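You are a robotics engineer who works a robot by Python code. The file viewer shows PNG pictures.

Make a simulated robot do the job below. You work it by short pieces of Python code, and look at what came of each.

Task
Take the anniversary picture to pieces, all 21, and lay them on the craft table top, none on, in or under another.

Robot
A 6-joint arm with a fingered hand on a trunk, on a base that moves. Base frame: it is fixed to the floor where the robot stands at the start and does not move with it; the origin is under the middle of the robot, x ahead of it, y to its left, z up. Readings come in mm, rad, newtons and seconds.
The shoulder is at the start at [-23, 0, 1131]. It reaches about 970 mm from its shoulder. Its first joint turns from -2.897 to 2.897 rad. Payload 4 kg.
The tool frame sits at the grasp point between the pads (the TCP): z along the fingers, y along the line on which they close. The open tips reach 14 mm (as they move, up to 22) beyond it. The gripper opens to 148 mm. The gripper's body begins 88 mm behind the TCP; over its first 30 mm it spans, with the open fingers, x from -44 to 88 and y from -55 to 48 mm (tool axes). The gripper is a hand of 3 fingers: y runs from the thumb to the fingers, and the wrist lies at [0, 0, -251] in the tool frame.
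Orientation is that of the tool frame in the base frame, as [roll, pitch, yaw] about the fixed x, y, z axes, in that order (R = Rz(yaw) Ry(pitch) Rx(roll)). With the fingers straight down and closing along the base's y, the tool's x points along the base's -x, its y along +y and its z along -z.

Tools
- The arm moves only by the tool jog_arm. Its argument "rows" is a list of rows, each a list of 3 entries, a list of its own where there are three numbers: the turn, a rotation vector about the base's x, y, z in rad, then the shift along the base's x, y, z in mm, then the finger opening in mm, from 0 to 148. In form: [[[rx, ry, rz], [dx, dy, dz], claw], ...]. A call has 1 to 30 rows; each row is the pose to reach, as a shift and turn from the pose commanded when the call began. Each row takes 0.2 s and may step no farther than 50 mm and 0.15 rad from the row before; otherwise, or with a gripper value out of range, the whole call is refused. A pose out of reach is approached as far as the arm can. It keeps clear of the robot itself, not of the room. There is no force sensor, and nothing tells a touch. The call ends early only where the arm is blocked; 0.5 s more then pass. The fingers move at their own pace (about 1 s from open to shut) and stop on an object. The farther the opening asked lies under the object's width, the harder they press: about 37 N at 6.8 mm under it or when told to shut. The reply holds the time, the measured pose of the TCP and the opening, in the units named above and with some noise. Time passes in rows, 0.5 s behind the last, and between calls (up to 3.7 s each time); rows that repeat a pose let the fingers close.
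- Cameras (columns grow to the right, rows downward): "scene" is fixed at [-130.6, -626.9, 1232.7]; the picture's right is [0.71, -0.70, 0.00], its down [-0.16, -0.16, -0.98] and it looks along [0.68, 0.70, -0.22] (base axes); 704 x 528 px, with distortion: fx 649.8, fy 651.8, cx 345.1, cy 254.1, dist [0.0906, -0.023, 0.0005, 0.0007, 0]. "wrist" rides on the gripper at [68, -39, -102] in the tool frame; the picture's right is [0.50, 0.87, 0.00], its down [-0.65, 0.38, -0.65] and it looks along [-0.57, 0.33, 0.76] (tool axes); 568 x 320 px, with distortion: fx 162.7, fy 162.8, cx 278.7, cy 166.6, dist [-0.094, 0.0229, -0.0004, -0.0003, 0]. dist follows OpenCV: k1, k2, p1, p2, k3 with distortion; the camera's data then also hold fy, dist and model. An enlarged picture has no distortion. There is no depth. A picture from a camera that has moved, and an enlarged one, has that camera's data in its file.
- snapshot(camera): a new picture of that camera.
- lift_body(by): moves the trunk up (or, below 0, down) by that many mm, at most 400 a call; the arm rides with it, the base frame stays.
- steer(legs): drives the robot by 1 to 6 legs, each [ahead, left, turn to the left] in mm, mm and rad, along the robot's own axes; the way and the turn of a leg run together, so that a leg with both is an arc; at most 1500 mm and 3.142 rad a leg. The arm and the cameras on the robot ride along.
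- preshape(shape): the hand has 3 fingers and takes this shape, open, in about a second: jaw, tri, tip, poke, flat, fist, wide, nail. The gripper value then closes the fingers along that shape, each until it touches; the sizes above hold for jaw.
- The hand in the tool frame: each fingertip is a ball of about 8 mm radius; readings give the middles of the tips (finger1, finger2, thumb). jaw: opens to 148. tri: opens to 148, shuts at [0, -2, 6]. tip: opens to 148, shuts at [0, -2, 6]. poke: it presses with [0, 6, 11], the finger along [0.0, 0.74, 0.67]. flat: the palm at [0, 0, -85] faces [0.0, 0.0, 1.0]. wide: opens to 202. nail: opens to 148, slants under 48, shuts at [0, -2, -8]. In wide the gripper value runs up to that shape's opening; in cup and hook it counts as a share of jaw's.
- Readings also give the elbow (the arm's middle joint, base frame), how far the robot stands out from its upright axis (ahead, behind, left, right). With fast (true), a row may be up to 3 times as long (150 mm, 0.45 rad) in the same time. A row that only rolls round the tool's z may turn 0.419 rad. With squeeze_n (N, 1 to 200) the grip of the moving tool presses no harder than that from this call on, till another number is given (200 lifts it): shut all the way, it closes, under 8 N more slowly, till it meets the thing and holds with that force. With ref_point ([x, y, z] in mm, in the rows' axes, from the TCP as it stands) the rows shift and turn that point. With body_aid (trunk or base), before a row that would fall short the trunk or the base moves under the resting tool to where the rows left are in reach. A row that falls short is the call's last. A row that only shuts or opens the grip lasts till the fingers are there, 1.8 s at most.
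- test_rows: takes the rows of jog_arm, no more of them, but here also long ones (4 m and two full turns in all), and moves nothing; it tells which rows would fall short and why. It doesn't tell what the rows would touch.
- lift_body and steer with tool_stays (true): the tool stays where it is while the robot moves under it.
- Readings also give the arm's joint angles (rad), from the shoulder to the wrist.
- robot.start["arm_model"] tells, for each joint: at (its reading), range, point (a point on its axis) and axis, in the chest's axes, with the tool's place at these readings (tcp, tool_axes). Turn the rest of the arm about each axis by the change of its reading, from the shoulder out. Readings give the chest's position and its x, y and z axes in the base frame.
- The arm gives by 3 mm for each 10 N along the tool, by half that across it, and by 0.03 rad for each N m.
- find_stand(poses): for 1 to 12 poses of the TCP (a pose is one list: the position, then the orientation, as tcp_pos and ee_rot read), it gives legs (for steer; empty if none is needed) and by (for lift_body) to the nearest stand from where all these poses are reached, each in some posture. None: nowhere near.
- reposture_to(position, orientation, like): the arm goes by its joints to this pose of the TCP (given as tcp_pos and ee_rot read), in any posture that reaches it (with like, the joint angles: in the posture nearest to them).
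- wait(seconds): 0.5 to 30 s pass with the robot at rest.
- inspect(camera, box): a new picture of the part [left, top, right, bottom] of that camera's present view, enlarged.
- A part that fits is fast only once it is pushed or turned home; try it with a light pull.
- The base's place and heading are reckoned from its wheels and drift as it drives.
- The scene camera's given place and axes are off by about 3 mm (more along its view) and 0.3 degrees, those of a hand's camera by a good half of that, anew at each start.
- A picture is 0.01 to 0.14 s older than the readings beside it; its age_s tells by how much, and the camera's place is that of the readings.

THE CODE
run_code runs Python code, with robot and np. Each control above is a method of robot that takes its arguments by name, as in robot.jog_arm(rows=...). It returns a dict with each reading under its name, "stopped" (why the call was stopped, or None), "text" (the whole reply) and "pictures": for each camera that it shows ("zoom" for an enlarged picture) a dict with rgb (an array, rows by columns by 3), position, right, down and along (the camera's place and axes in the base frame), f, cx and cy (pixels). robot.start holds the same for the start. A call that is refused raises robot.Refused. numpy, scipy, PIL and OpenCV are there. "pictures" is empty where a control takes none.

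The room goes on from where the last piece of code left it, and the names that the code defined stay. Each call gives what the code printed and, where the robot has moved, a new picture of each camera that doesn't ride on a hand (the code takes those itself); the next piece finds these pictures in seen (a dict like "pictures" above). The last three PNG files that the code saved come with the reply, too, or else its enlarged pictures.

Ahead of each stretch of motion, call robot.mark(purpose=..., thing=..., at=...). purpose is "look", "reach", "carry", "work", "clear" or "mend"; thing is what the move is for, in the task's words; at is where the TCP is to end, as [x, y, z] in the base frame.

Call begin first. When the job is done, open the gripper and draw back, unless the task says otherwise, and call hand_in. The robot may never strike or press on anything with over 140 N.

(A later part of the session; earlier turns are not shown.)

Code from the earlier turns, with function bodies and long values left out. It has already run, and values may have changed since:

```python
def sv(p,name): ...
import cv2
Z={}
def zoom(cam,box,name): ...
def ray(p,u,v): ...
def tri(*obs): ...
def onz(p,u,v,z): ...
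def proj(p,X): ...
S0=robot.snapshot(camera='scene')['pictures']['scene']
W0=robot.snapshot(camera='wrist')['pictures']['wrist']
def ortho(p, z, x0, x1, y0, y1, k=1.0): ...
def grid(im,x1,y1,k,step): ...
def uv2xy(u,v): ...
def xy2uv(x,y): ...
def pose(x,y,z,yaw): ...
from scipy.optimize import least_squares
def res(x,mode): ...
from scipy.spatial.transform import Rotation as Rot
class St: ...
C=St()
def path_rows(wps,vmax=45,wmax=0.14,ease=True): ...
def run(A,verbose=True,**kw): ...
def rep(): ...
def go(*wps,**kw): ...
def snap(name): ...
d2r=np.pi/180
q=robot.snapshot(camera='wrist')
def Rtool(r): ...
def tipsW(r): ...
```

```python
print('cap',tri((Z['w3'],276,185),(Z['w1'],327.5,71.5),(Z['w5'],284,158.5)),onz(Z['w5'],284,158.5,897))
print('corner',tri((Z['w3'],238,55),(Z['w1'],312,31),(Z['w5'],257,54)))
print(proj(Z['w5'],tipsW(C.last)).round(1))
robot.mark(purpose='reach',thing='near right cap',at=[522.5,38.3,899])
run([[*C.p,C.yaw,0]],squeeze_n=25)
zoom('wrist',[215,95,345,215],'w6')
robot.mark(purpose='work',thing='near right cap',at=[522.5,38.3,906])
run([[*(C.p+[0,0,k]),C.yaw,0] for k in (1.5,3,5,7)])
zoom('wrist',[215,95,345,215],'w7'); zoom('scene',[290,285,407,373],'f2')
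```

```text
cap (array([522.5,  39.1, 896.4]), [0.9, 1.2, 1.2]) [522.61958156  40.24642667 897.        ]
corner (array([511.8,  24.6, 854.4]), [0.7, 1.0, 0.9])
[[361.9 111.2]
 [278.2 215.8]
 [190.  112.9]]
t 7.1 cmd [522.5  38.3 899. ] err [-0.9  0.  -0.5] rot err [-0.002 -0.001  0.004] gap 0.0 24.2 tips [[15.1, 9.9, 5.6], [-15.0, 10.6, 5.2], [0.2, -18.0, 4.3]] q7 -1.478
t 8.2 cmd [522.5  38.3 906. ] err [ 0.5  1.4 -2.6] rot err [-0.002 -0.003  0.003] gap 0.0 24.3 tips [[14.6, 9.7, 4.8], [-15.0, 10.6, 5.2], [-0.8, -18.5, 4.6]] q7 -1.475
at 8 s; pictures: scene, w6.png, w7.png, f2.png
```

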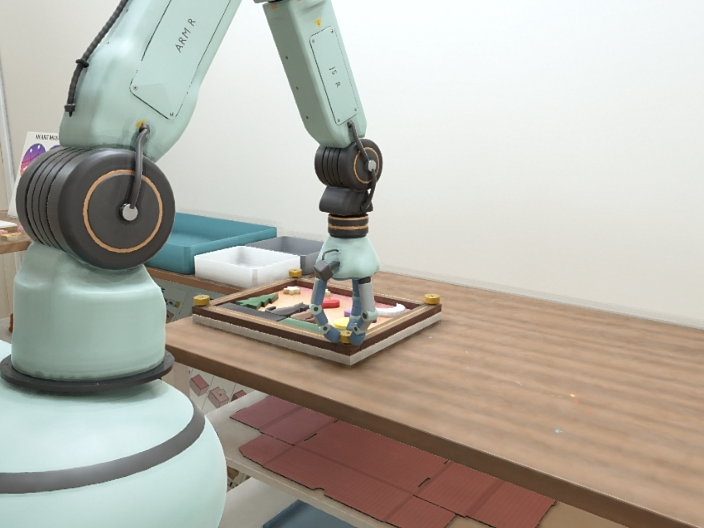

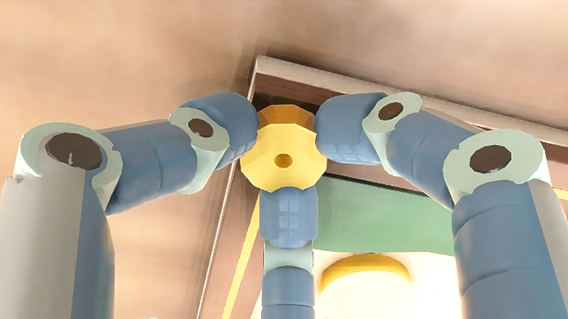

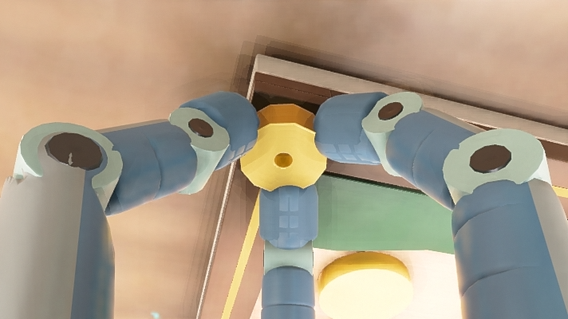

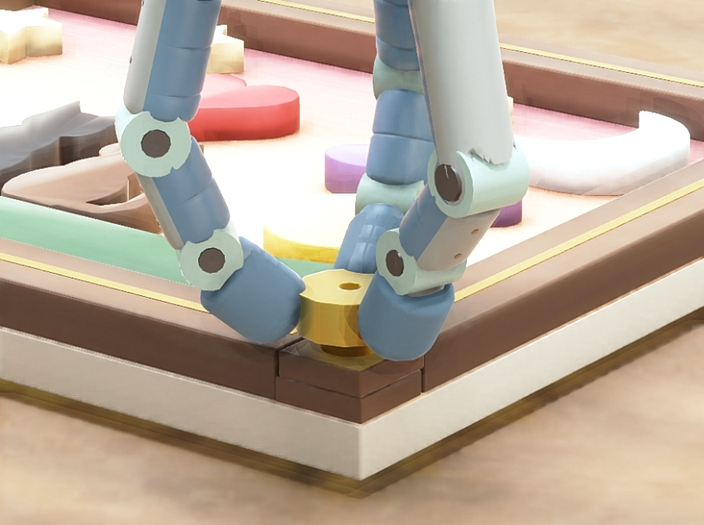

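```python
robot.mark(purpose='work',thing='near right cap (thumb nut)',at=[522.5,38.8,899.5])
p0=np.array([522.5,38.6,899.3]); y0=C.yaw
run([[522.5,38.4,903,y0,0],[522.5,38.5,900.5,y0,0],[*p0,y0,0],[*p0,y0+0.06,0],[*p0,y0+0.15,0],[*p0,y0+0.25,0]])
zoom('wrist',[215,95,345,215],'w7'); zoom('scene',[290,285,407,373],'f2'); zoom('scene',[180,255,460,380],'s2')
```

```text
t 9.8 cmd [522.5  38.6 899.3] err [-0.1  0.3 -0.4] rot err [-0.002 -0.001  0.003] gap 0.0 24.3 tips [[14.9, 8.5, 5.4], [-14.4, 9.2, 5.0], [-0.8, -18.5, 4.6]] q7 -1.723
at 10 s; pictures: scene, w7.png, f2.png, s2.png
```

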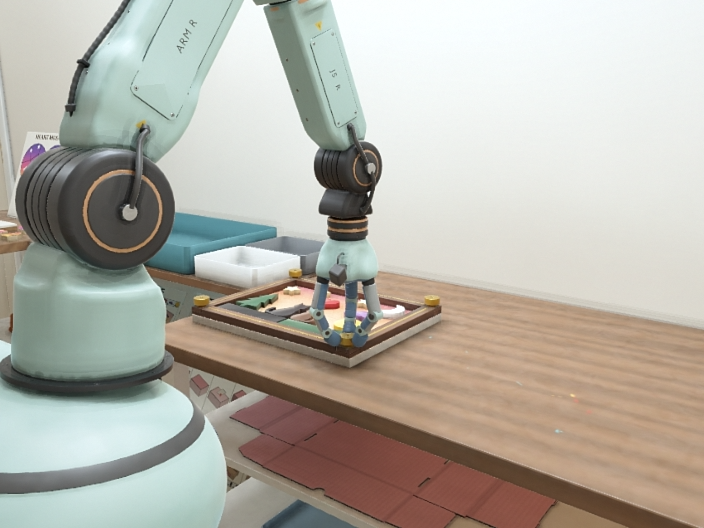

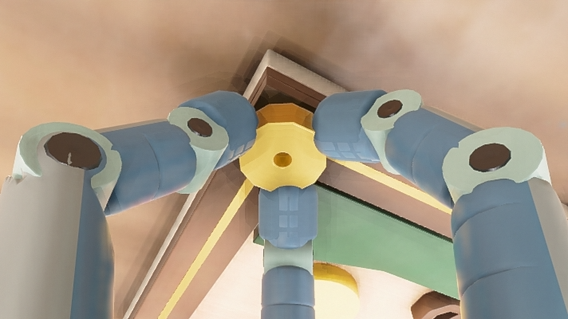

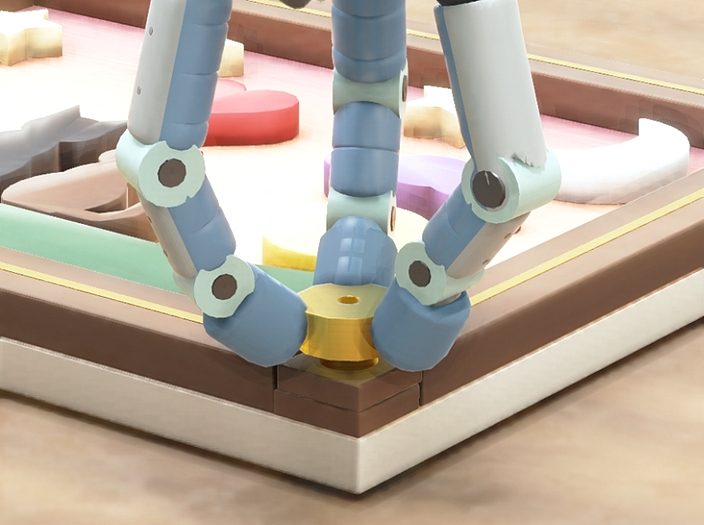

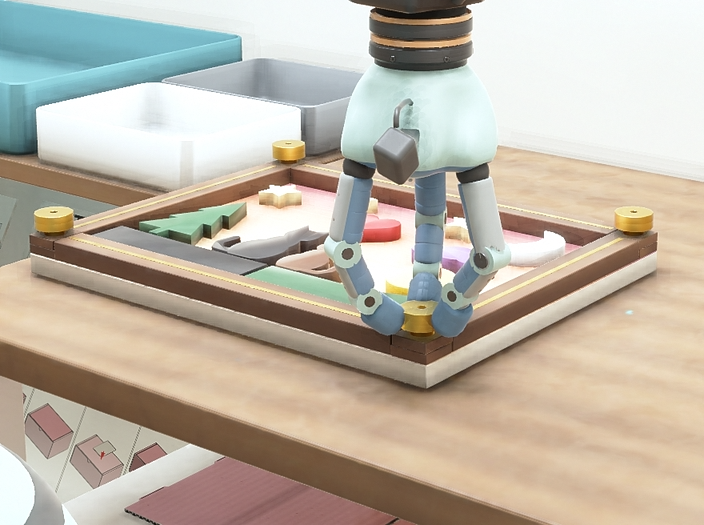

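```python
print(C.last['text'])
y1=C.yaw
robot.mark(purpose='work',thing='near right thumb nut',at=[522.5,38.6,900])
p1=C.p+[0,0,0.7]
run([[*p1,y1+0.1,0],[*p1,y1+0.45,0],[*p1,y1+0.85,0],[*p1,y1+1.12,0]])
zoom('wrist',[215,95,345,215],'w7'); zoom('scene',[290,285,407,373],'f3')
```

```text
clock: 9.8
tcp_pos: [522.4, 38.9, 898.9]
ee_rot: [3.14, -0.001, -3.008]
finger_gap: 24.3
shape: jaw
fingertips: [[14.9, 8.5, 5.4], [-14.4, 9.2, 5.0], [-0.8, -18.5, 4.6]]
joint angles: [0.124, 0.323, 0.0, 2.286, 0.044, 0.407, -1.723]
elbow: [348.4, 39.8, 1449.6]
joints allow a turn about the tool's z of: [4.712, -1.222]
trunk travel left (down, up): [-280.0, 37.0]
robot x, y, heading: [178.6, 32.7, 0.141]
stands out: [399.0, 274.0, 335.0, 260.0]
chest position: [124.4, 27.0, 1135.1]
chest axes: [[0.9818, 0.1419, -0.1265], [-0.143, 0.9897, 0.0], [0.1252, 0.0181, 0.992]]
t 10.9 cmd [522.5  38.6 900. ] err [ 0.7 -1.5 -0.2] rot err [-0.004  0.002  0.003] gap 0.0 24.3 tips [[14.9, 8.5, 5.4], [-14.4, 9.2, 5.0], [-0.8, -18.5, 4.6]] q7 -2.847
at 11 s; pictures: scene, w7.png, f3.png
```

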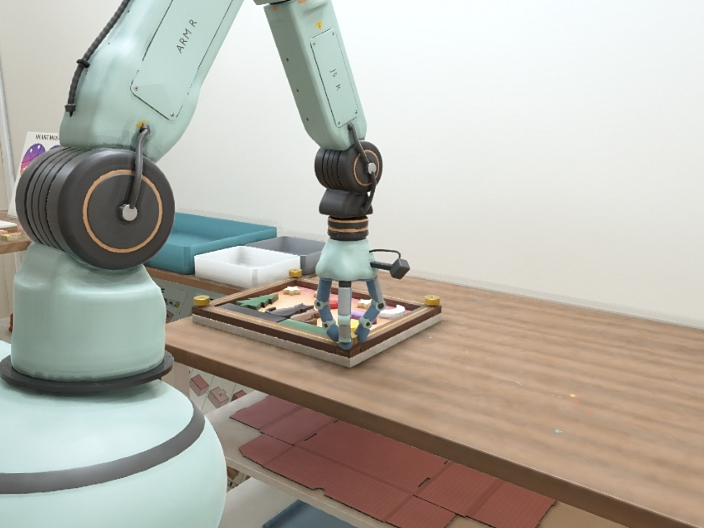

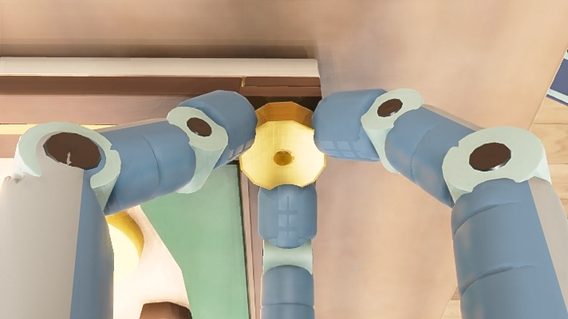

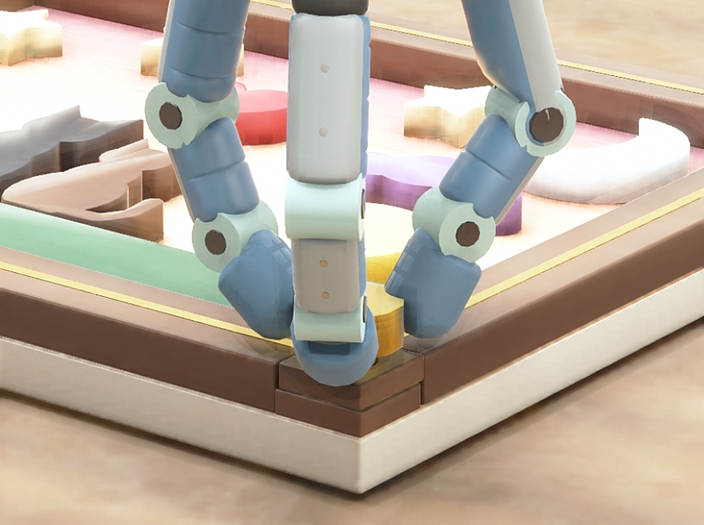

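```python
robot.mark(purpose='work',thing='near right thumb nut',at=[522.5,38.6,904])
run([[*(C.p+[0,0,k]),C.yaw,0] for k in (2,4)])
zoom('wrist',[215,95,345,215],'w8'); zoom('scene',[290,285,407,373],'f4')
```

```text
t 11.5 cmd [522.5  38.6 904. ] err [ 0.4 -0.9 -2.5] rot err [-0.004  0.001  0.003] gap 0.0 24.3 tips [[14.9, 8.5, 5.4], [-14.4, 9.2, 5.0], [-0.8, -18.5, 4.6]] q7 -2.847
at 12 s; pictures: scene, w8.png, f4.png
```

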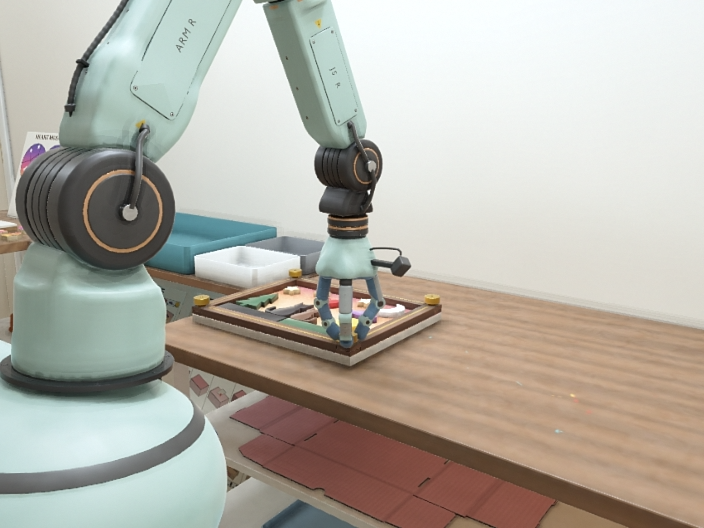

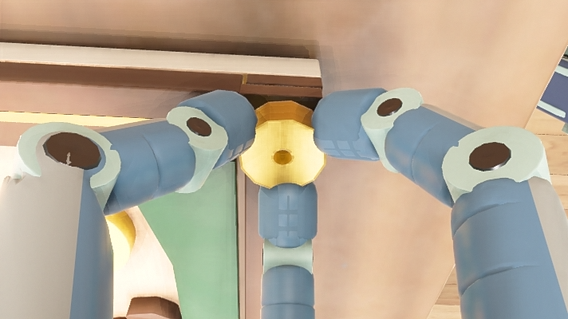

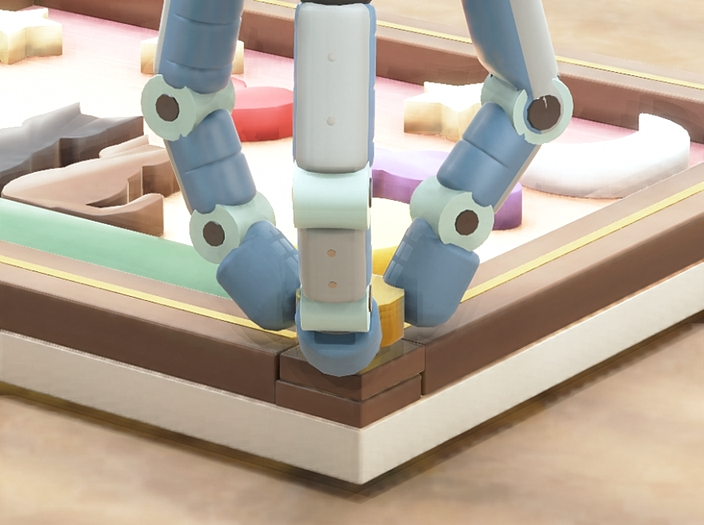

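```python
def roll_rows(dy,g,step=0.41):
    n=int(np.ceil(abs(dy)/step+1.0)); w=np.ones(n); w[0]=0.55; w[-1]=0.45
    t=np.cumsum(w)/w.sum()*dy
    return [[*C.p,C.yaw+a,g] for a in t]
robot.mark(purpose='work',thing='near right thumb nut',at=[522.5,38.6,900])
pn=np.array([522.5,38.8,900.0])
run([[522.5,38.7,901.5,C.yaw,0],[*pn,C.yaw,0],[*pn,C.yaw,40]],verbose=False)
run(roll_rows(-5.72,40))
zoom('wrist',[215,95,345,215],'w8'); zoom('scene',[290,285,407,373],'f4')
```

```text
t 16.9 cmd [522.5  38.8 900. ] err [-0.1 -1.5 -0.2] rot err [ 0.002  0.    -0.002] gap 40.0 40.0 tips [[24.6, 13.6, 6.0], [-24.4, 14.6, 5.0], [-0.3, -27.3, 5.7]] q7 2.883
at 17 s; pictures: scene, w8.png, f4.png
```

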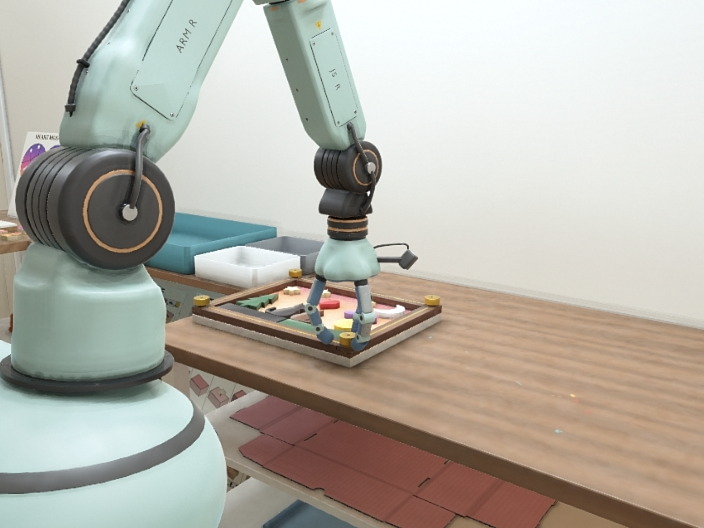

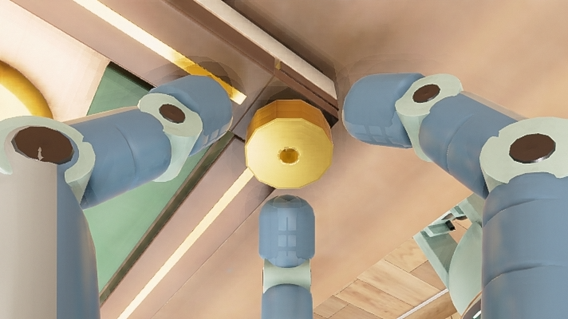

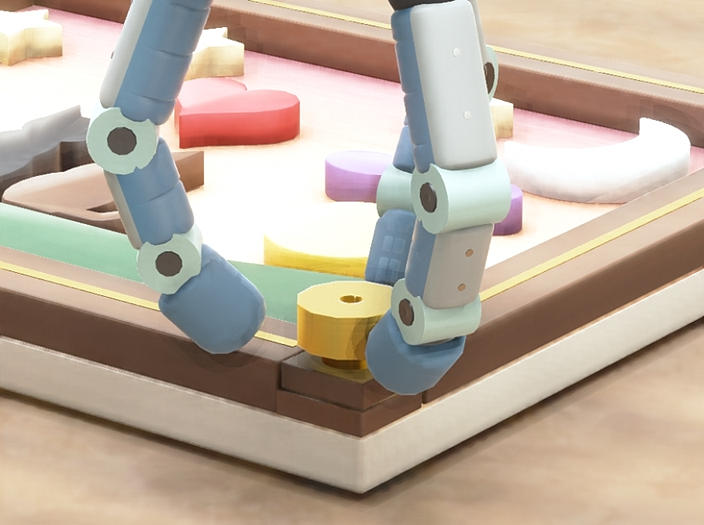

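```python
print(onz(Z['w8'],289,156,897).round(1), tri((Z['w8'],289,156),(Z['w5'],284,158.5)))
def mean_err(n=4): return np.mean([np.array(l[3])-l[0] for l in C.log[-n:]],axis=0)
print(mean_err(6))
robot.mark(purpose='work',thing='near right thumb nut',at=[522.5,39.6,901])
pn=np.array([522.6,39.8,900.0])
run([[*pn,C.yaw,40],[*pn,C.yaw,0]],verbose=False)
zoom('wrist',[215,95,345,215],'w9')
run([[*(pn+[0,0,0.8]),C.yaw+0.1,0]]+[[*(pn+[0,0,0.8]),a[3]+0.1,0] for a in roll_rows(5.62,0)])
zoom('wrist',[215,95,345,215],'w10'); zoom('scene',[290,285,407,373],'f5')
```

```text
[523.3  35.7 897. ] (array([522.6,  38.6, 895.8]), [2.0, 2.0])
[ 0.18333333 -0.6        -1.08333333]
t 21.9 cmd [522.6  39.8 900.8] err [ 1.4  1.  -1. ] rot err [-0.001 -0.004  0.007] gap 0.0 23.4 tips [[17.5, 10.3, 4.9], [-14.4, 8.1, 5.2], [-0.6, -16.1, 4.2]] q7 -2.822
at 22 s; pictures: scene, w9.png, w10.png, f5.png
```

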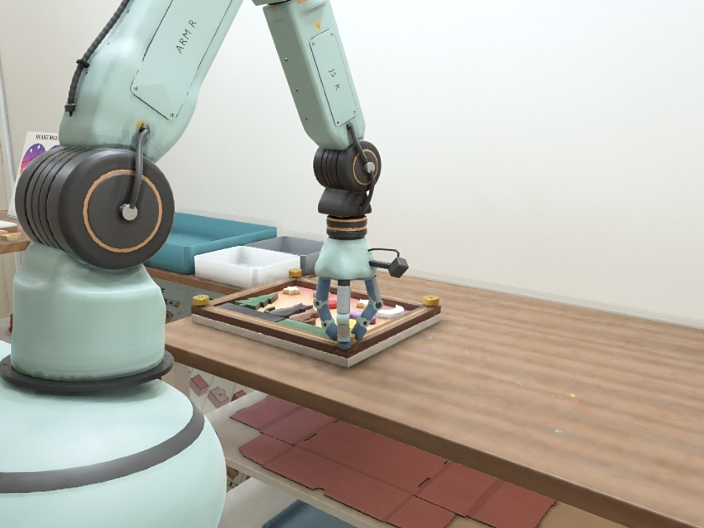

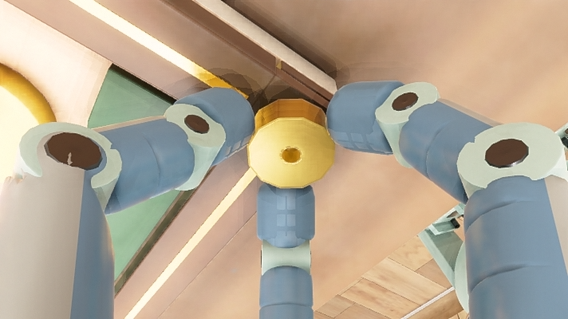

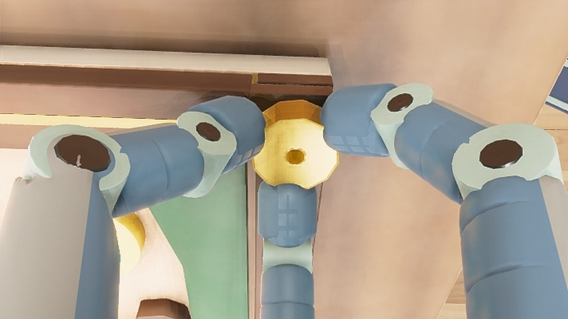

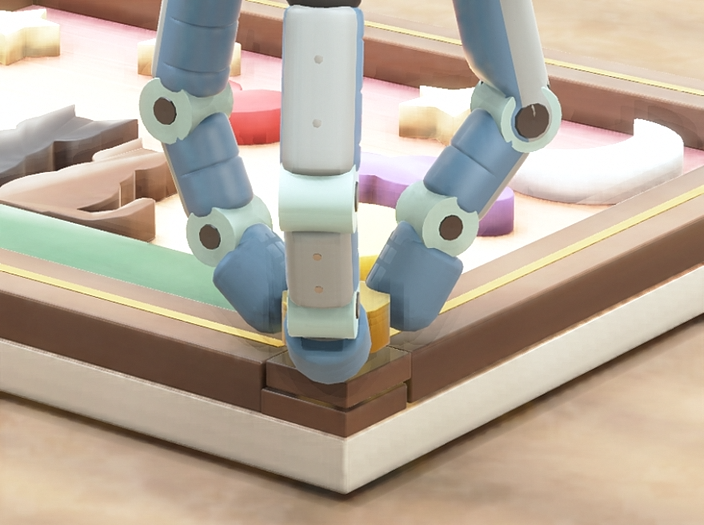

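```python
def circ(t):
    t=np.array(t)[:,:2]; A=2*(t[1:]-t[0]); b=(t[1:]**2).sum(1)-(t[0]**2).sum(); c=np.linalg.solve(A,b); return c,np.linalg.norm(t[0]-c)
c,R0=circ(C.last['fingertips']); off=Rtool(C.last)@[c[0],c[1],0]; print(c,R0,off)
pn=np.array([C.p[0]+off[0],C.p[1]+off[1],900.3])
robot.mark(purpose='work',thing='near right thumb nut',at=pn.tolist())
run([[*C.p,C.yaw,40],[*pn,C.yaw,40]],verbose=False)
zoom('wrist',[215,95,345,215],'w10')
run(roll_rows(-5.72,40))
zoom('wrist',[215,95,345,215],'w11'); zoom('scene',[290,285,407,373],'f5')
```

```text
[2.08345215 1.46494379] 17.768741254794968 [-2.03559818 -1.53071504  0.00920198]
t 26.7 cmd [520.6  38.3 900.3] err [-0.1 -0.8 -1. ] rot err [ 0.002 -0.001 -0.002] gap 40.0 39.9 tips [[24.6, 13.7, 6.1], [-24.2, 13.5, 6.3], [0.3, -27.0, 6.1]] q7 2.889
at 27 s; pictures: scene, w10.png, w11.png, f5.png
```

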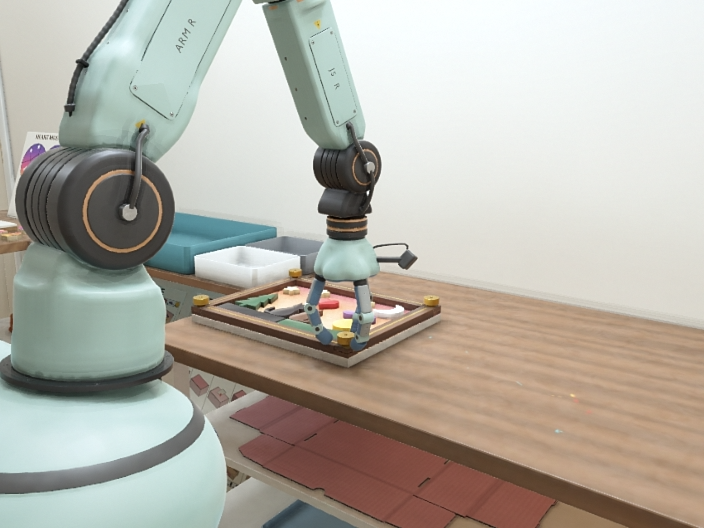

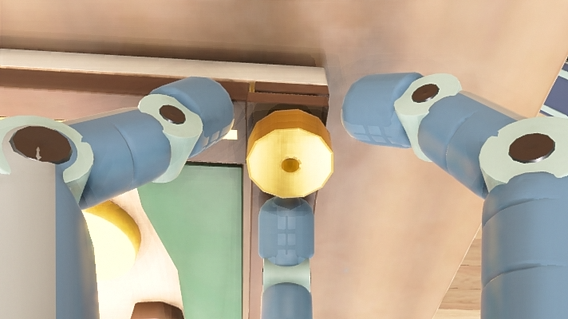

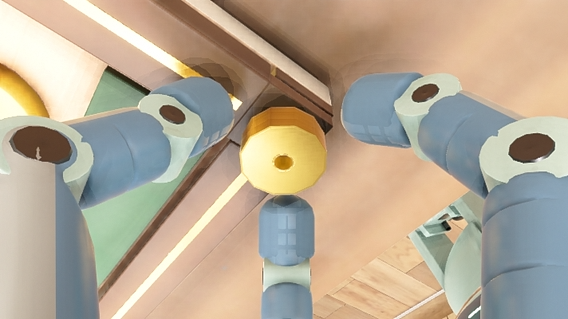

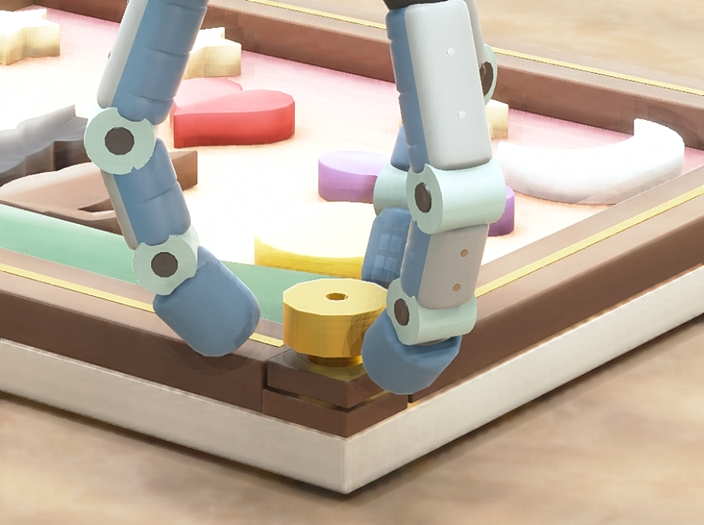

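```python
zoom('wrist',[215,95,345,215],'w11'); zoom('wrist',[260,140,300,170],'w12');  zoom('scene',[330,322,374,355],'f6')
print(Z['w11']['position'],Z['w11']['f'],Z['w11']['cx'],Z['w11']['cy'])
```

```text
[ 575.4  -18.1 1002.8] 420.1 280.3 190.9
at 27 s; pictures: w11.png, w12.png, f6.png
```

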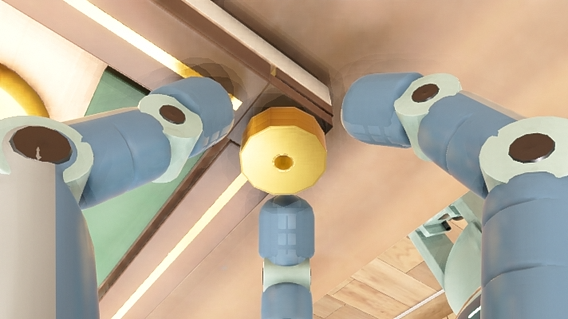

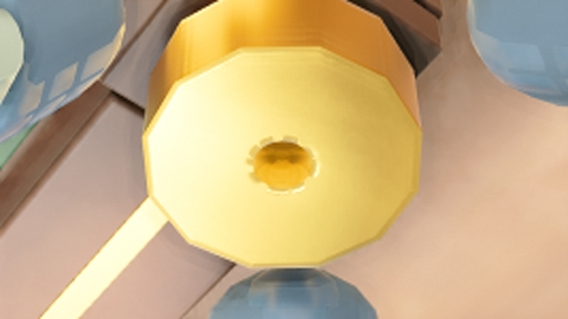

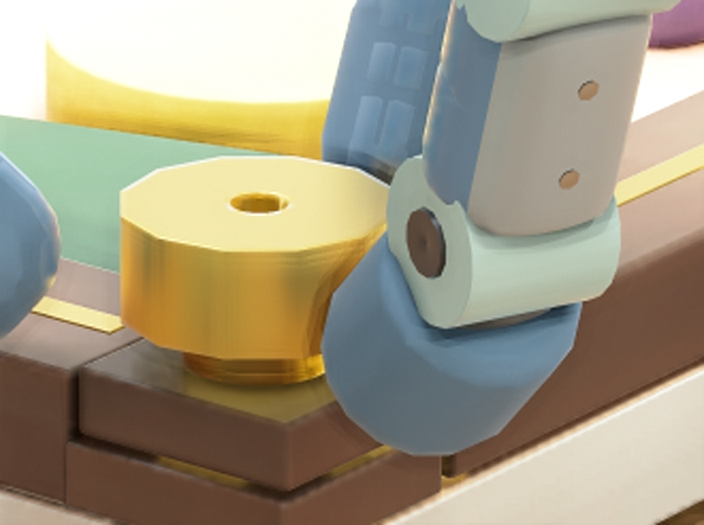

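```python
NB=[215,95,345,215]
def heading(): return C.yaw-150*d2r
h=heading(); fw=np.array([np.cos(h),np.sin(h),0]); 
pn=C.p+fw*1.0+[0,0,0.3]
robot.mark(purpose='work',thing='near right thumb nut',at=pn.tolist())
run([[*pn,C.yaw,34],[*pn,C.yaw,0]])
print(circ(C.last['fingertips']))
zoom('wrist',NB,'w9')
p2=pn+[0,0,1.0]
run([[*p2,C.yaw+0.1,0]]+[[*p2,a[3]+0.1,0] for a in roll_rows(5.62,0)]+[[*(p2+[0,0,2]),C.yaw+5.72,0]])
print(circ(C.last['fingertips']))
zoom('wrist',NB,'w10'); zoom('scene',[290,285,407,373],'f5')
```

```text
t 28.1 cmd [519.9  39.  900.6] err [ 1.1 -0.4 -1.3] rot err [0.003 0.    0.002] gap 0.0 23.1 tips [[16.0, 7.7, 4.8], [-16.5, 10.3, 5.9], [0.9, -17.9, 4.8]] q7 2.889
(array([-0.93513876,  0.43576544]), np.float64(18.42737172445945))
t 32.0 cmd [519.9  39.  903.6] err [-1.3  1.5 -2.6] rot err [-0.001 -0.002  0.006] gap 0.0 23.0 tips [[15.1, 9.6, 5.5], [-15.6, 9.0, 5.6], [0.9, -17.9, 4.8]] q7 -2.836
(array([-0.06855982,  0.01631089]), np.float64(17.942472071360672))
at 32 s; pictures: scene, w9.png, w10.png, f5.png
```

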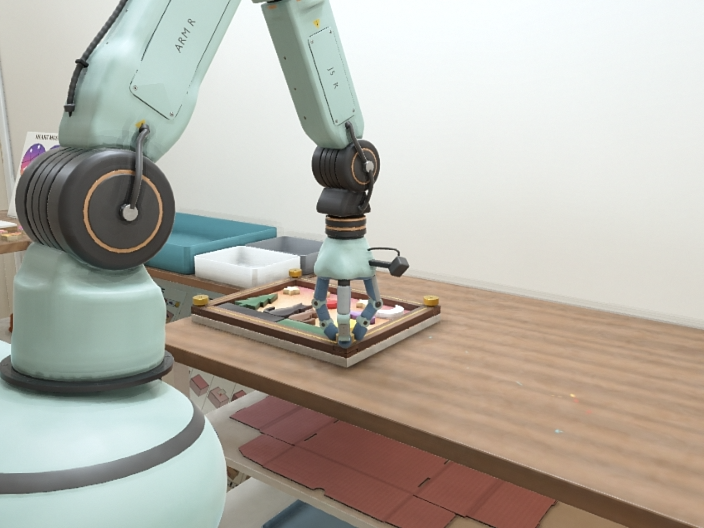

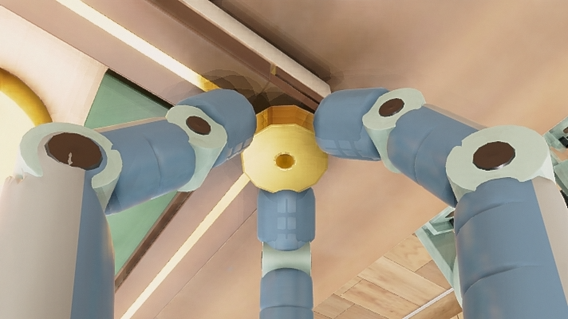

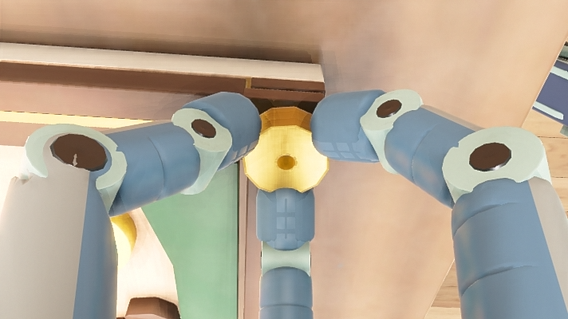

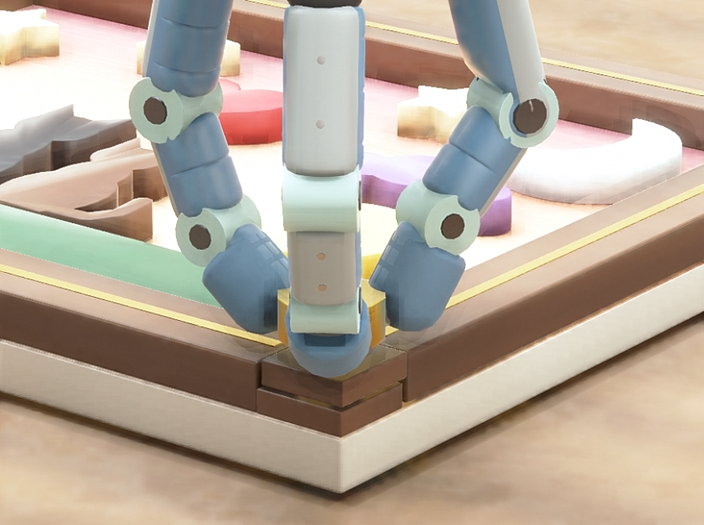

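```python
def hole_px(p,c0=(284,162),win=26):
    im=cv2.GaussianBlur(p['rgb'].astype(np.float32),(0,0),1.0)
    g=im[...,1]+im[...,2]
    # dark blob of ~9px radius in a bright ring
    a=cv2.GaussianBlur(g,(0,0),4.5); 
    k=np.zeros((45,45),np.float32); yy,xx=np.mgrid[-22:23,-22:23]; rr=np.hypot(xx,yy/0.85); k[(rr>13)&(rr<19)]=1; k/=k.sum()
    k2=(rr<9).astype(np.float32); k2/=k2.sum()
    sc=cv2.filter2D(g,-1,k)-cv2.filter2D(g,-1,k2)
    yel=((im[...,0]>im[...,2]+25)&(im[...,1]>im[...,2]+15)).astype(np.float32); sc=sc*(cv2.filter2D(yel,-1,k)>0.9)
    x0,y0=int(c0[0]),int(c0[1]); sub=sc[y0-win:y0+win+1,x0-win:x0+win+1]
    j,i=np.unravel_index(sub.argmax(),sub.shape)
    w=np.clip(sub-0.8*sub.max(),0,None); Y,X=np.mgrid[:sub.shape[0],:sub.shape[1]]; w*=np.hypot(X-i,Y-j)<6
    return np.array([x0-win+(w*X).sum()/w.sum(),y0-win+(w*Y).sum()/w.sum()]),sub.max()
for n in ['w5','w6','w7','w8','w9','w10','w11']: print(n,hole_px(Z[n]))
CAMP=np.array([68,-39,-102.]);
Rt=Rot.from_euler('xyz',robot.start['ee_rot']).as_matrix()
CR,CD,CA=[Rt.T@W0[k] for k in ('right','down','along')]; print(CR,CD,CA,Rt.T@(W0['position']-robot.start['tcp_pos']))
def toolxy(p,px,depth):
    d=CA+(px[0]-p['cx'])/p['f']*CR+(px[1]-p['cy'])/p['f']*CD
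    return (CAMP+d*(depth-CAMP[2])/d[2])[:2]
REF=toolxy(Z['w6'],hole_px(Z['w6'])[0],2.0); print(REF)
def t2b(v): return (Rot.from_euler('xyz',[np.pi,0,C.yaw]).as_matrix()@[v[0],v[1],0])
def cycle(name,depth=2.0):
    """from the end of a stroke with the 2 mm test pull on"""
    robot.mark(purpose='work',thing=name,at=(C.p-[0,0,1]).tolist())
    pn=C.p-[0,0,2.1]
    run([[*pn,C.yaw,36]],verbose=False)
    run(roll_rows(-5.72,36),verbose=False)
    p=zoom('wrist',NB,'wa'); px,sc=hole_px(p); o=toolxy(p,px,depth)-REF
    print('hole',px.round(1),round(sc),'off',o.round(1),'z',C.last['tcp_pos'][2])
    assert np.linalg.norm(o)<4
    return stroke(C.p+t2b(o))
def stroke(pn,ang=5.72):
    run([[*pn,C.yaw,C.g-4],[*pn,C.yaw,0]],verbose=False)
    z0=C.last['tcp_pos'][2]; c,_=circ(C.last['fingertips']); g=C.last['finger_gap']
    p2=pn+[0,0,0.9]
    run([[*p2,C.yaw+0.1,0]]+[[*p2,a[3]+0.1,0] for a in roll_rows(ang-0.1,0)]+[[*(p2+[0,0,2.1]),C.yaw+ang,0]],verbose=False)
    e=C.last['tcp_pos'][2]-C.p[2]
    p=zoom('wrist',NB,'wb')
    print(' grip off',c.round(1),'gap',g,C.last['finger_gap'],'z0',z0,'cmd',C.p.round(1),'zerr %.1f'%e,'hole',hole_px(p)[0].round(1),'q7',C.last['joint angles'][6])
    return e
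for i in range(2):
    e=cycle('near right thumb nut')
    if e>-1.3: break
zoom('scene',[290,285,407,373],'f5')
```

```text
w5 (array([283.27527848, 158.4115808 ]), np.float32(168.65312))
w6 (array([283.13308441, 160.28346441]), np.float32(183.20268))
w7 (array([282.46865215, 157.80328831]), np.float32(208.71788))
w8 (array([287.72316821, 155.27510033]), np.float32(184.15065))
w9 (array([283.73578866, 160.49546212]), np.float32(190.2491))
w10 (array([285.6166564 , 162.00650302]), np.float32(199.32411))
w11 (array([282.26864576, 161.85954422]), np.float32(206.90436))
[0.49918747 0.86639549 0.00111429] [-0.65547824  0.3785993  -0.65342059] [-0.5665368   0.32551529  0.75695997] [  66.52104997  -38.7000848  -101.98952568]
[1.38012804 0.26440302]
hole [285.1 162.3] 178 off [-0.4  0.9] z 901.2
 grip off [-0.2 -1. ] gap 27.7 27.0 z0 901.1 cmd [518.9  39.1 904.5] zerr -3.1 hole [281.1 159.3] q7 -2.838
hole [282.  159.5] 205 off [ 0.1 -0.5] z 901.7
 grip off [-1.6  0.3] gap 22.9 22.9 z0 901.5 cmd [519.4  39.1 905.4] zerr -3.5 hole [287.6 159.3] q7 -2.833
at 50 s; pictures: scene, wa.png, wb.png, f5.png
```

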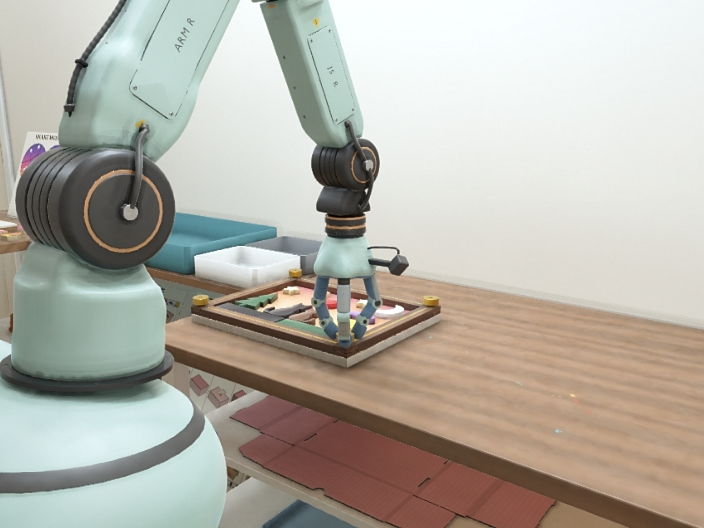

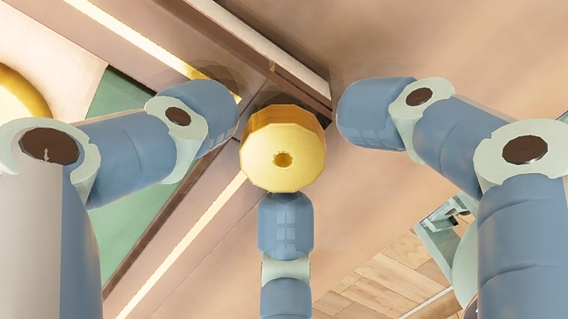

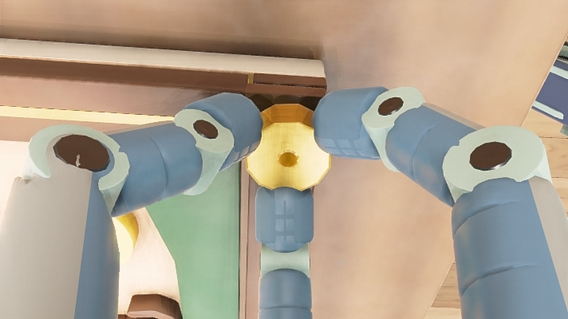

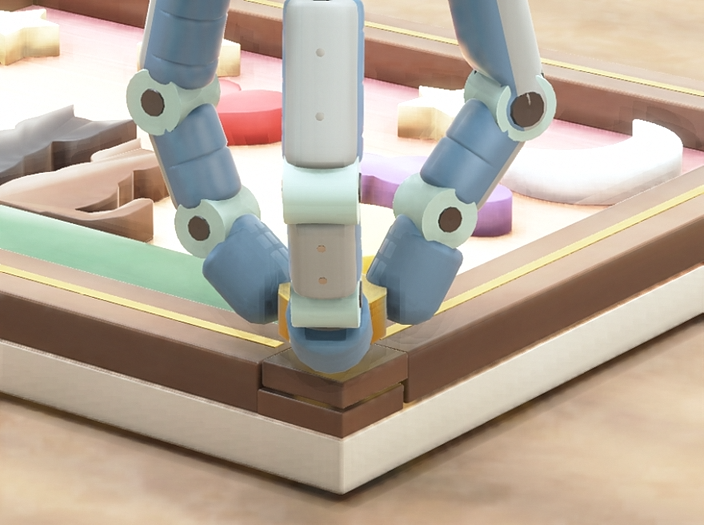

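```python
for i in range(3):
    e=cycle('near right thumb nut')
    if e>-1.7: break
zoom('scene',[290,285,407,373],'f5')
```

```text
hole [282.9 156.7] 225 off [ 1.1 -0.8] z 902.5
 grip off [-1.5 -0.9] gap 29.6 30.4 z0 902.0 cmd [520.4  38.2 906.3] zerr -0.6 hole [284.7 164.8] q7 -2.833
at 59 s; pictures: scene, wa.png, wb.png, f5.png
```

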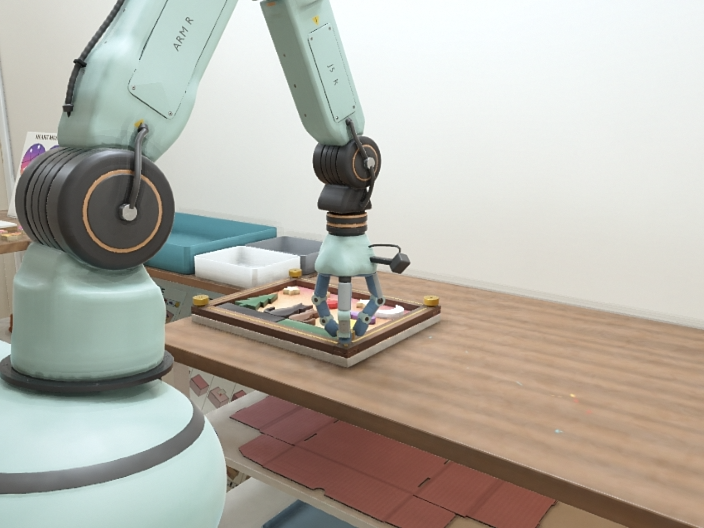

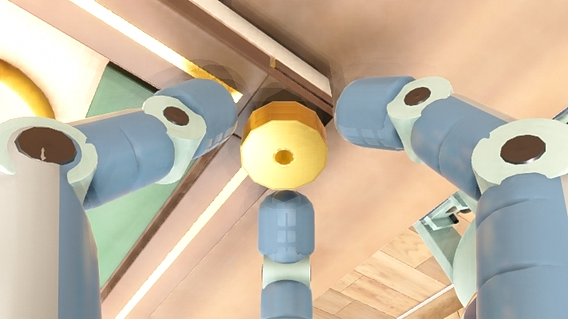

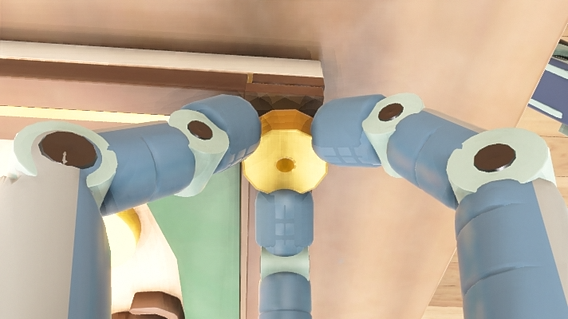

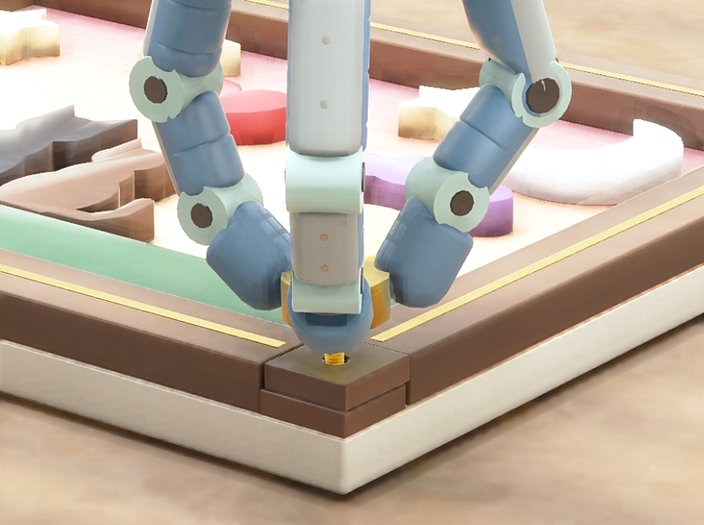

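```python
SH=np.array([155.,31.])
def head(p): return np.arctan2(p[1]-SH[1],p[0]-SH[0])
KY=C.yaw-head(C.p)+C.last['joint angles'][6]; print('KY',KY)
def yaw_for(p,q7): return KY+head(p)-q7
t=uv2xy(480,-125)
robot.mark(purpose='carry',thing='near right thumb nut',at=[t[0],t[1],867])
y=C.yaw; p=C.p.copy()
A=[[p[0],p[1],p[2]+3,y,0],[p[0],p[1],p[2]+9,y,0]]
run(A+[[p[0],p[1],p[2]+18,y,0]],verbose=True)
zoom('scene',[290,285,407,373],'f5'); zoom('wrist',NB,'wb')
```

```text
KY 1.5396539899837487
t 60.3 cmd [520.4  38.2 924.3] err [-0.1 -0.9  0.1] rot err [-0.002 -0.004  0.002] gap 0.0 29.6 tips [[13.2, 10.1, 4.6], [-16.7, 9.6, 4.3], [0.4, -18.8, 4.4]] q7 -2.827
at 60 s; pictures: scene, f5.png, wb.png
```

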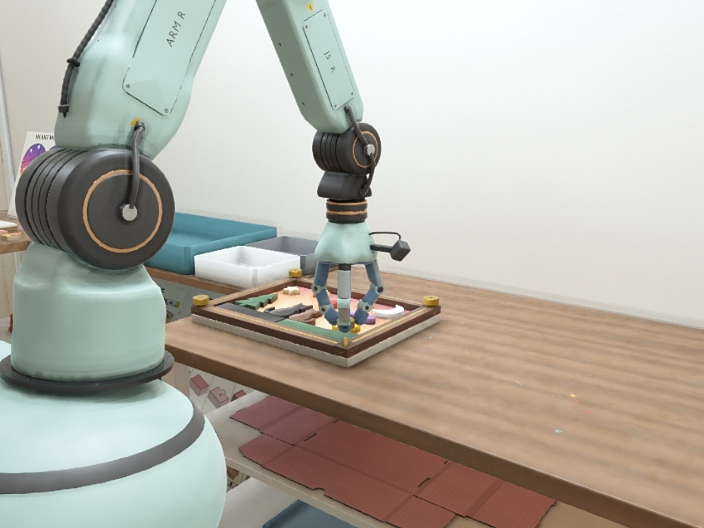

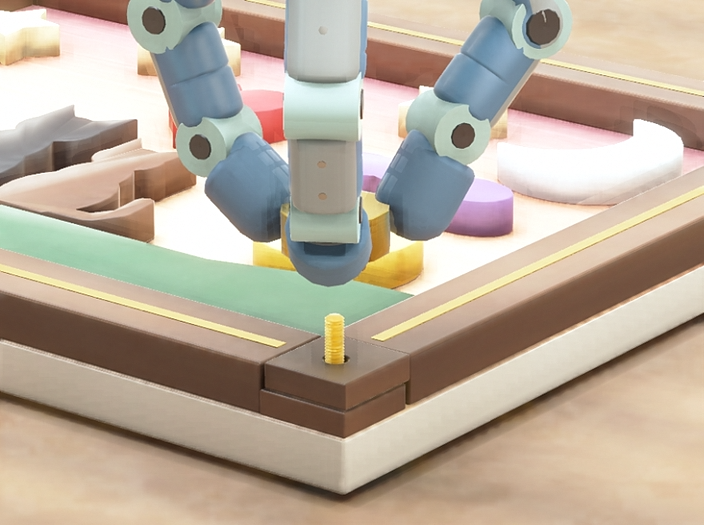

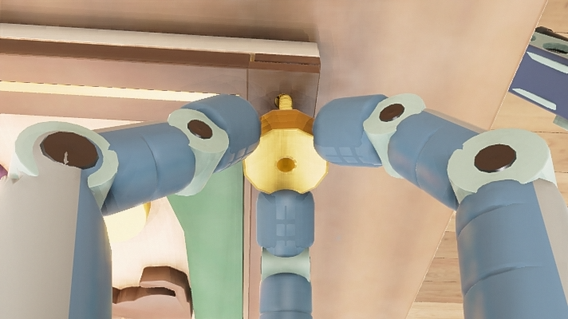

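```python
y=C.yaw
go((C.p[0]-3,C.p[1]-15,935,y-0.15,0),(t[0],t[1],925,y-1.1,0),(t[0],t[1],874,y-1.4,0),verbose=False)
run([[t[0],t[1],z,C.yaw,0] for z in (870,867.5)])
zoom('wrist',NB,'wb'); 
c=proj(S0,[t[0],t[1],865])[0]; zoom('scene',[c[0]-58,c[1]-50,c[0]+59,c[1]+38],'f5')
```

```text
t 64.1 cmd [492.9 -55.3 867.5] err [-0.2 -0.4 -0.4] rot err [ 0.005  0.005 -0.001] gap 0.0 29.6 tips [[15.5, 9.0, 3.6], [-16.4, 10.3, 2.9], [0.4, -18.8, 4.4]] q7 -1.808
at 64 s; pictures: scene, wb.png, f5.png
```

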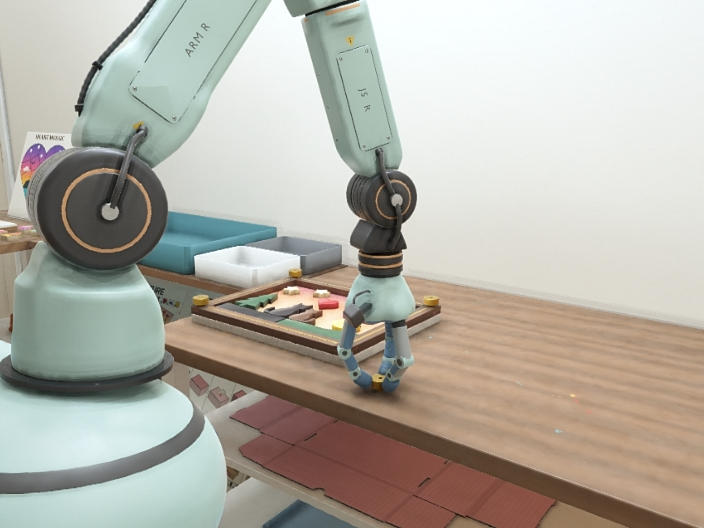

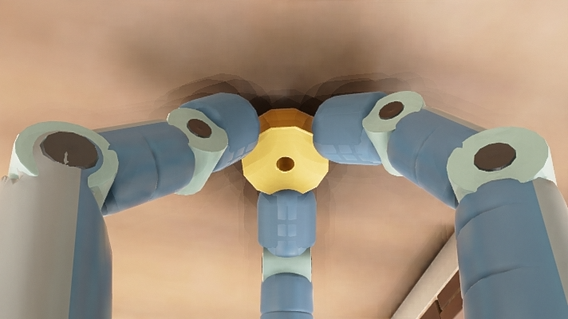

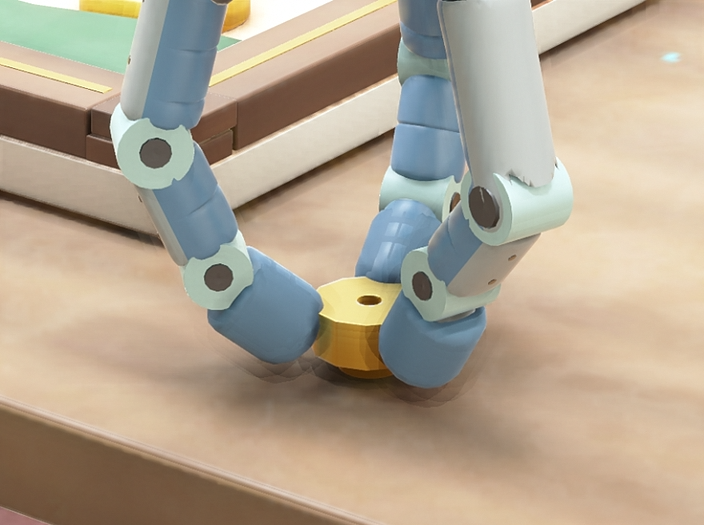

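```python
run([[t[0],t[1],z,C.yaw,0] for z in (866,865)])
zoom('scene',[c[0]-58,c[1]-50,c[0]+59,c[1]+38],'f6')
```

```text
t 64.8 cmd [492.9 -55.3 865. ] err [ 0.9 -1.5  2.5] rot err [ 0.005  0.003 -0.001] gap 0.0 30.2 tips [[14.1, 8.5, 3.9], [-16.4, 10.3, 2.9], [-0.4, -17.8, 3.0]] q7 -1.813
at 65 s; pictures: scene, f6.png
```

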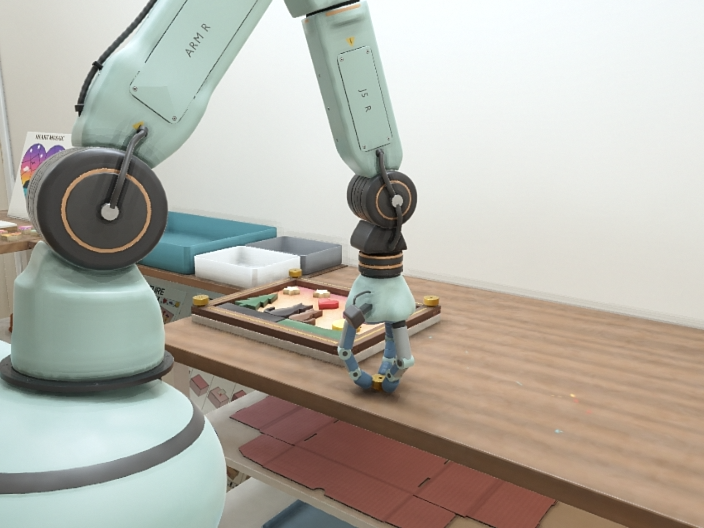

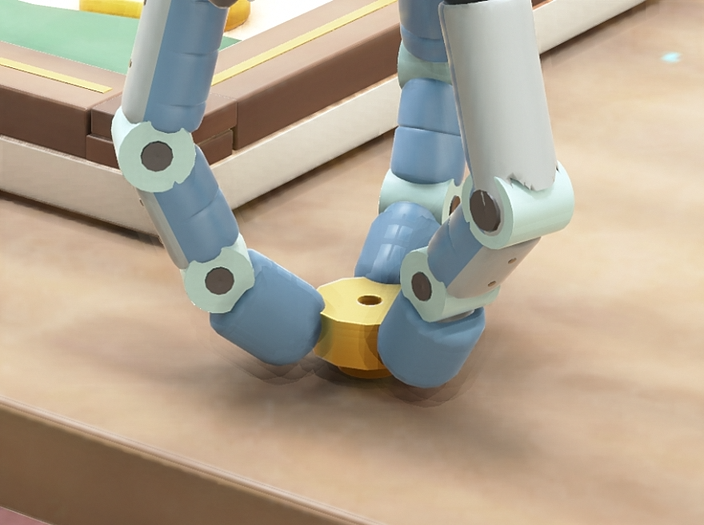

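```python
s3=zoom('scene',[180,255,460,380],'s3')
def adj(p,x):
    R=Rot.from_rotvec(x[3:6]).as_matrix(); q=dict(p); q['position']=p['position']+x[:3]
    for k in ('right','down','along'): q[k]=R@p[k]
    return q
def rect(b):
    c=np.array([np.cos(b[2]),np.sin(b[2]),0]); l=np.array([-c[1],c[0],0]); o=np.array([b[0],b[1],b[5]])
    return np.array([o,o+b[3]*c,o+b[4]*l,o+b[3]*c+b[4]*l])
def res(x):
    s_=adj(Z['s0'],x); Q=rect(x[6:12]); out=[]
    out+=list((proj(s_,Q)-[(422,306),(633.5,211),(53,211),(289,144)]).ravel()/0.7)
    out+=list((Q[0]-[522.3,38.2,896.8])/0.7)+list((Q[1]-[770.4,76,896.6])/2)
    out+=list((proj(adj(Z['f6'],x),[493.3,-56.3,867.8])[0]-[370,300])/4)
    out+=list(x[:3]/4)+list(x[3:6]/0.005)
    return out
f=least_squares(res,[0]*6+[522,38,0.14,250,330,897]); SX=f.x[:6]; print(f.x.round(4),np.round(f.fun,1)); print(rect(f.x[6:]).round(1))
def szoom(box,name):
    p=adj(zoom('scene',box,name),SX); Z[name]=p; return p
a=szoom([415,285,450,315],'a'); b=szoom([185,285,220,315],'b'); c_=szoom([278,260,313,290],'c')
```

```text
[ 8.559000e-01  2.307100e+00 -2.533400e+00  1.300000e-03 -3.000000e-03
  4.200000e-03  5.223635e+02  3.812840e+01  1.491000e-01  2.530389e+02
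  3.297448e+02  8.973480e+02] [-0.6  0.5  0.3  0.3  0.9  0.5 -0.8 -1.   0.1 -0.1  0.8  1.1 -0.1  0.4
  0.5 -1.1  0.2  0.6 -0.6  0.3 -0.6  0.8]
[[522.4  38.1 897.3]
 [772.6  75.7 897.3]
 [473.4 364.2 897.3]
 [723.6 401.8 897.3]]
at 65 s; pictures: a.png, b.png, c.png
```

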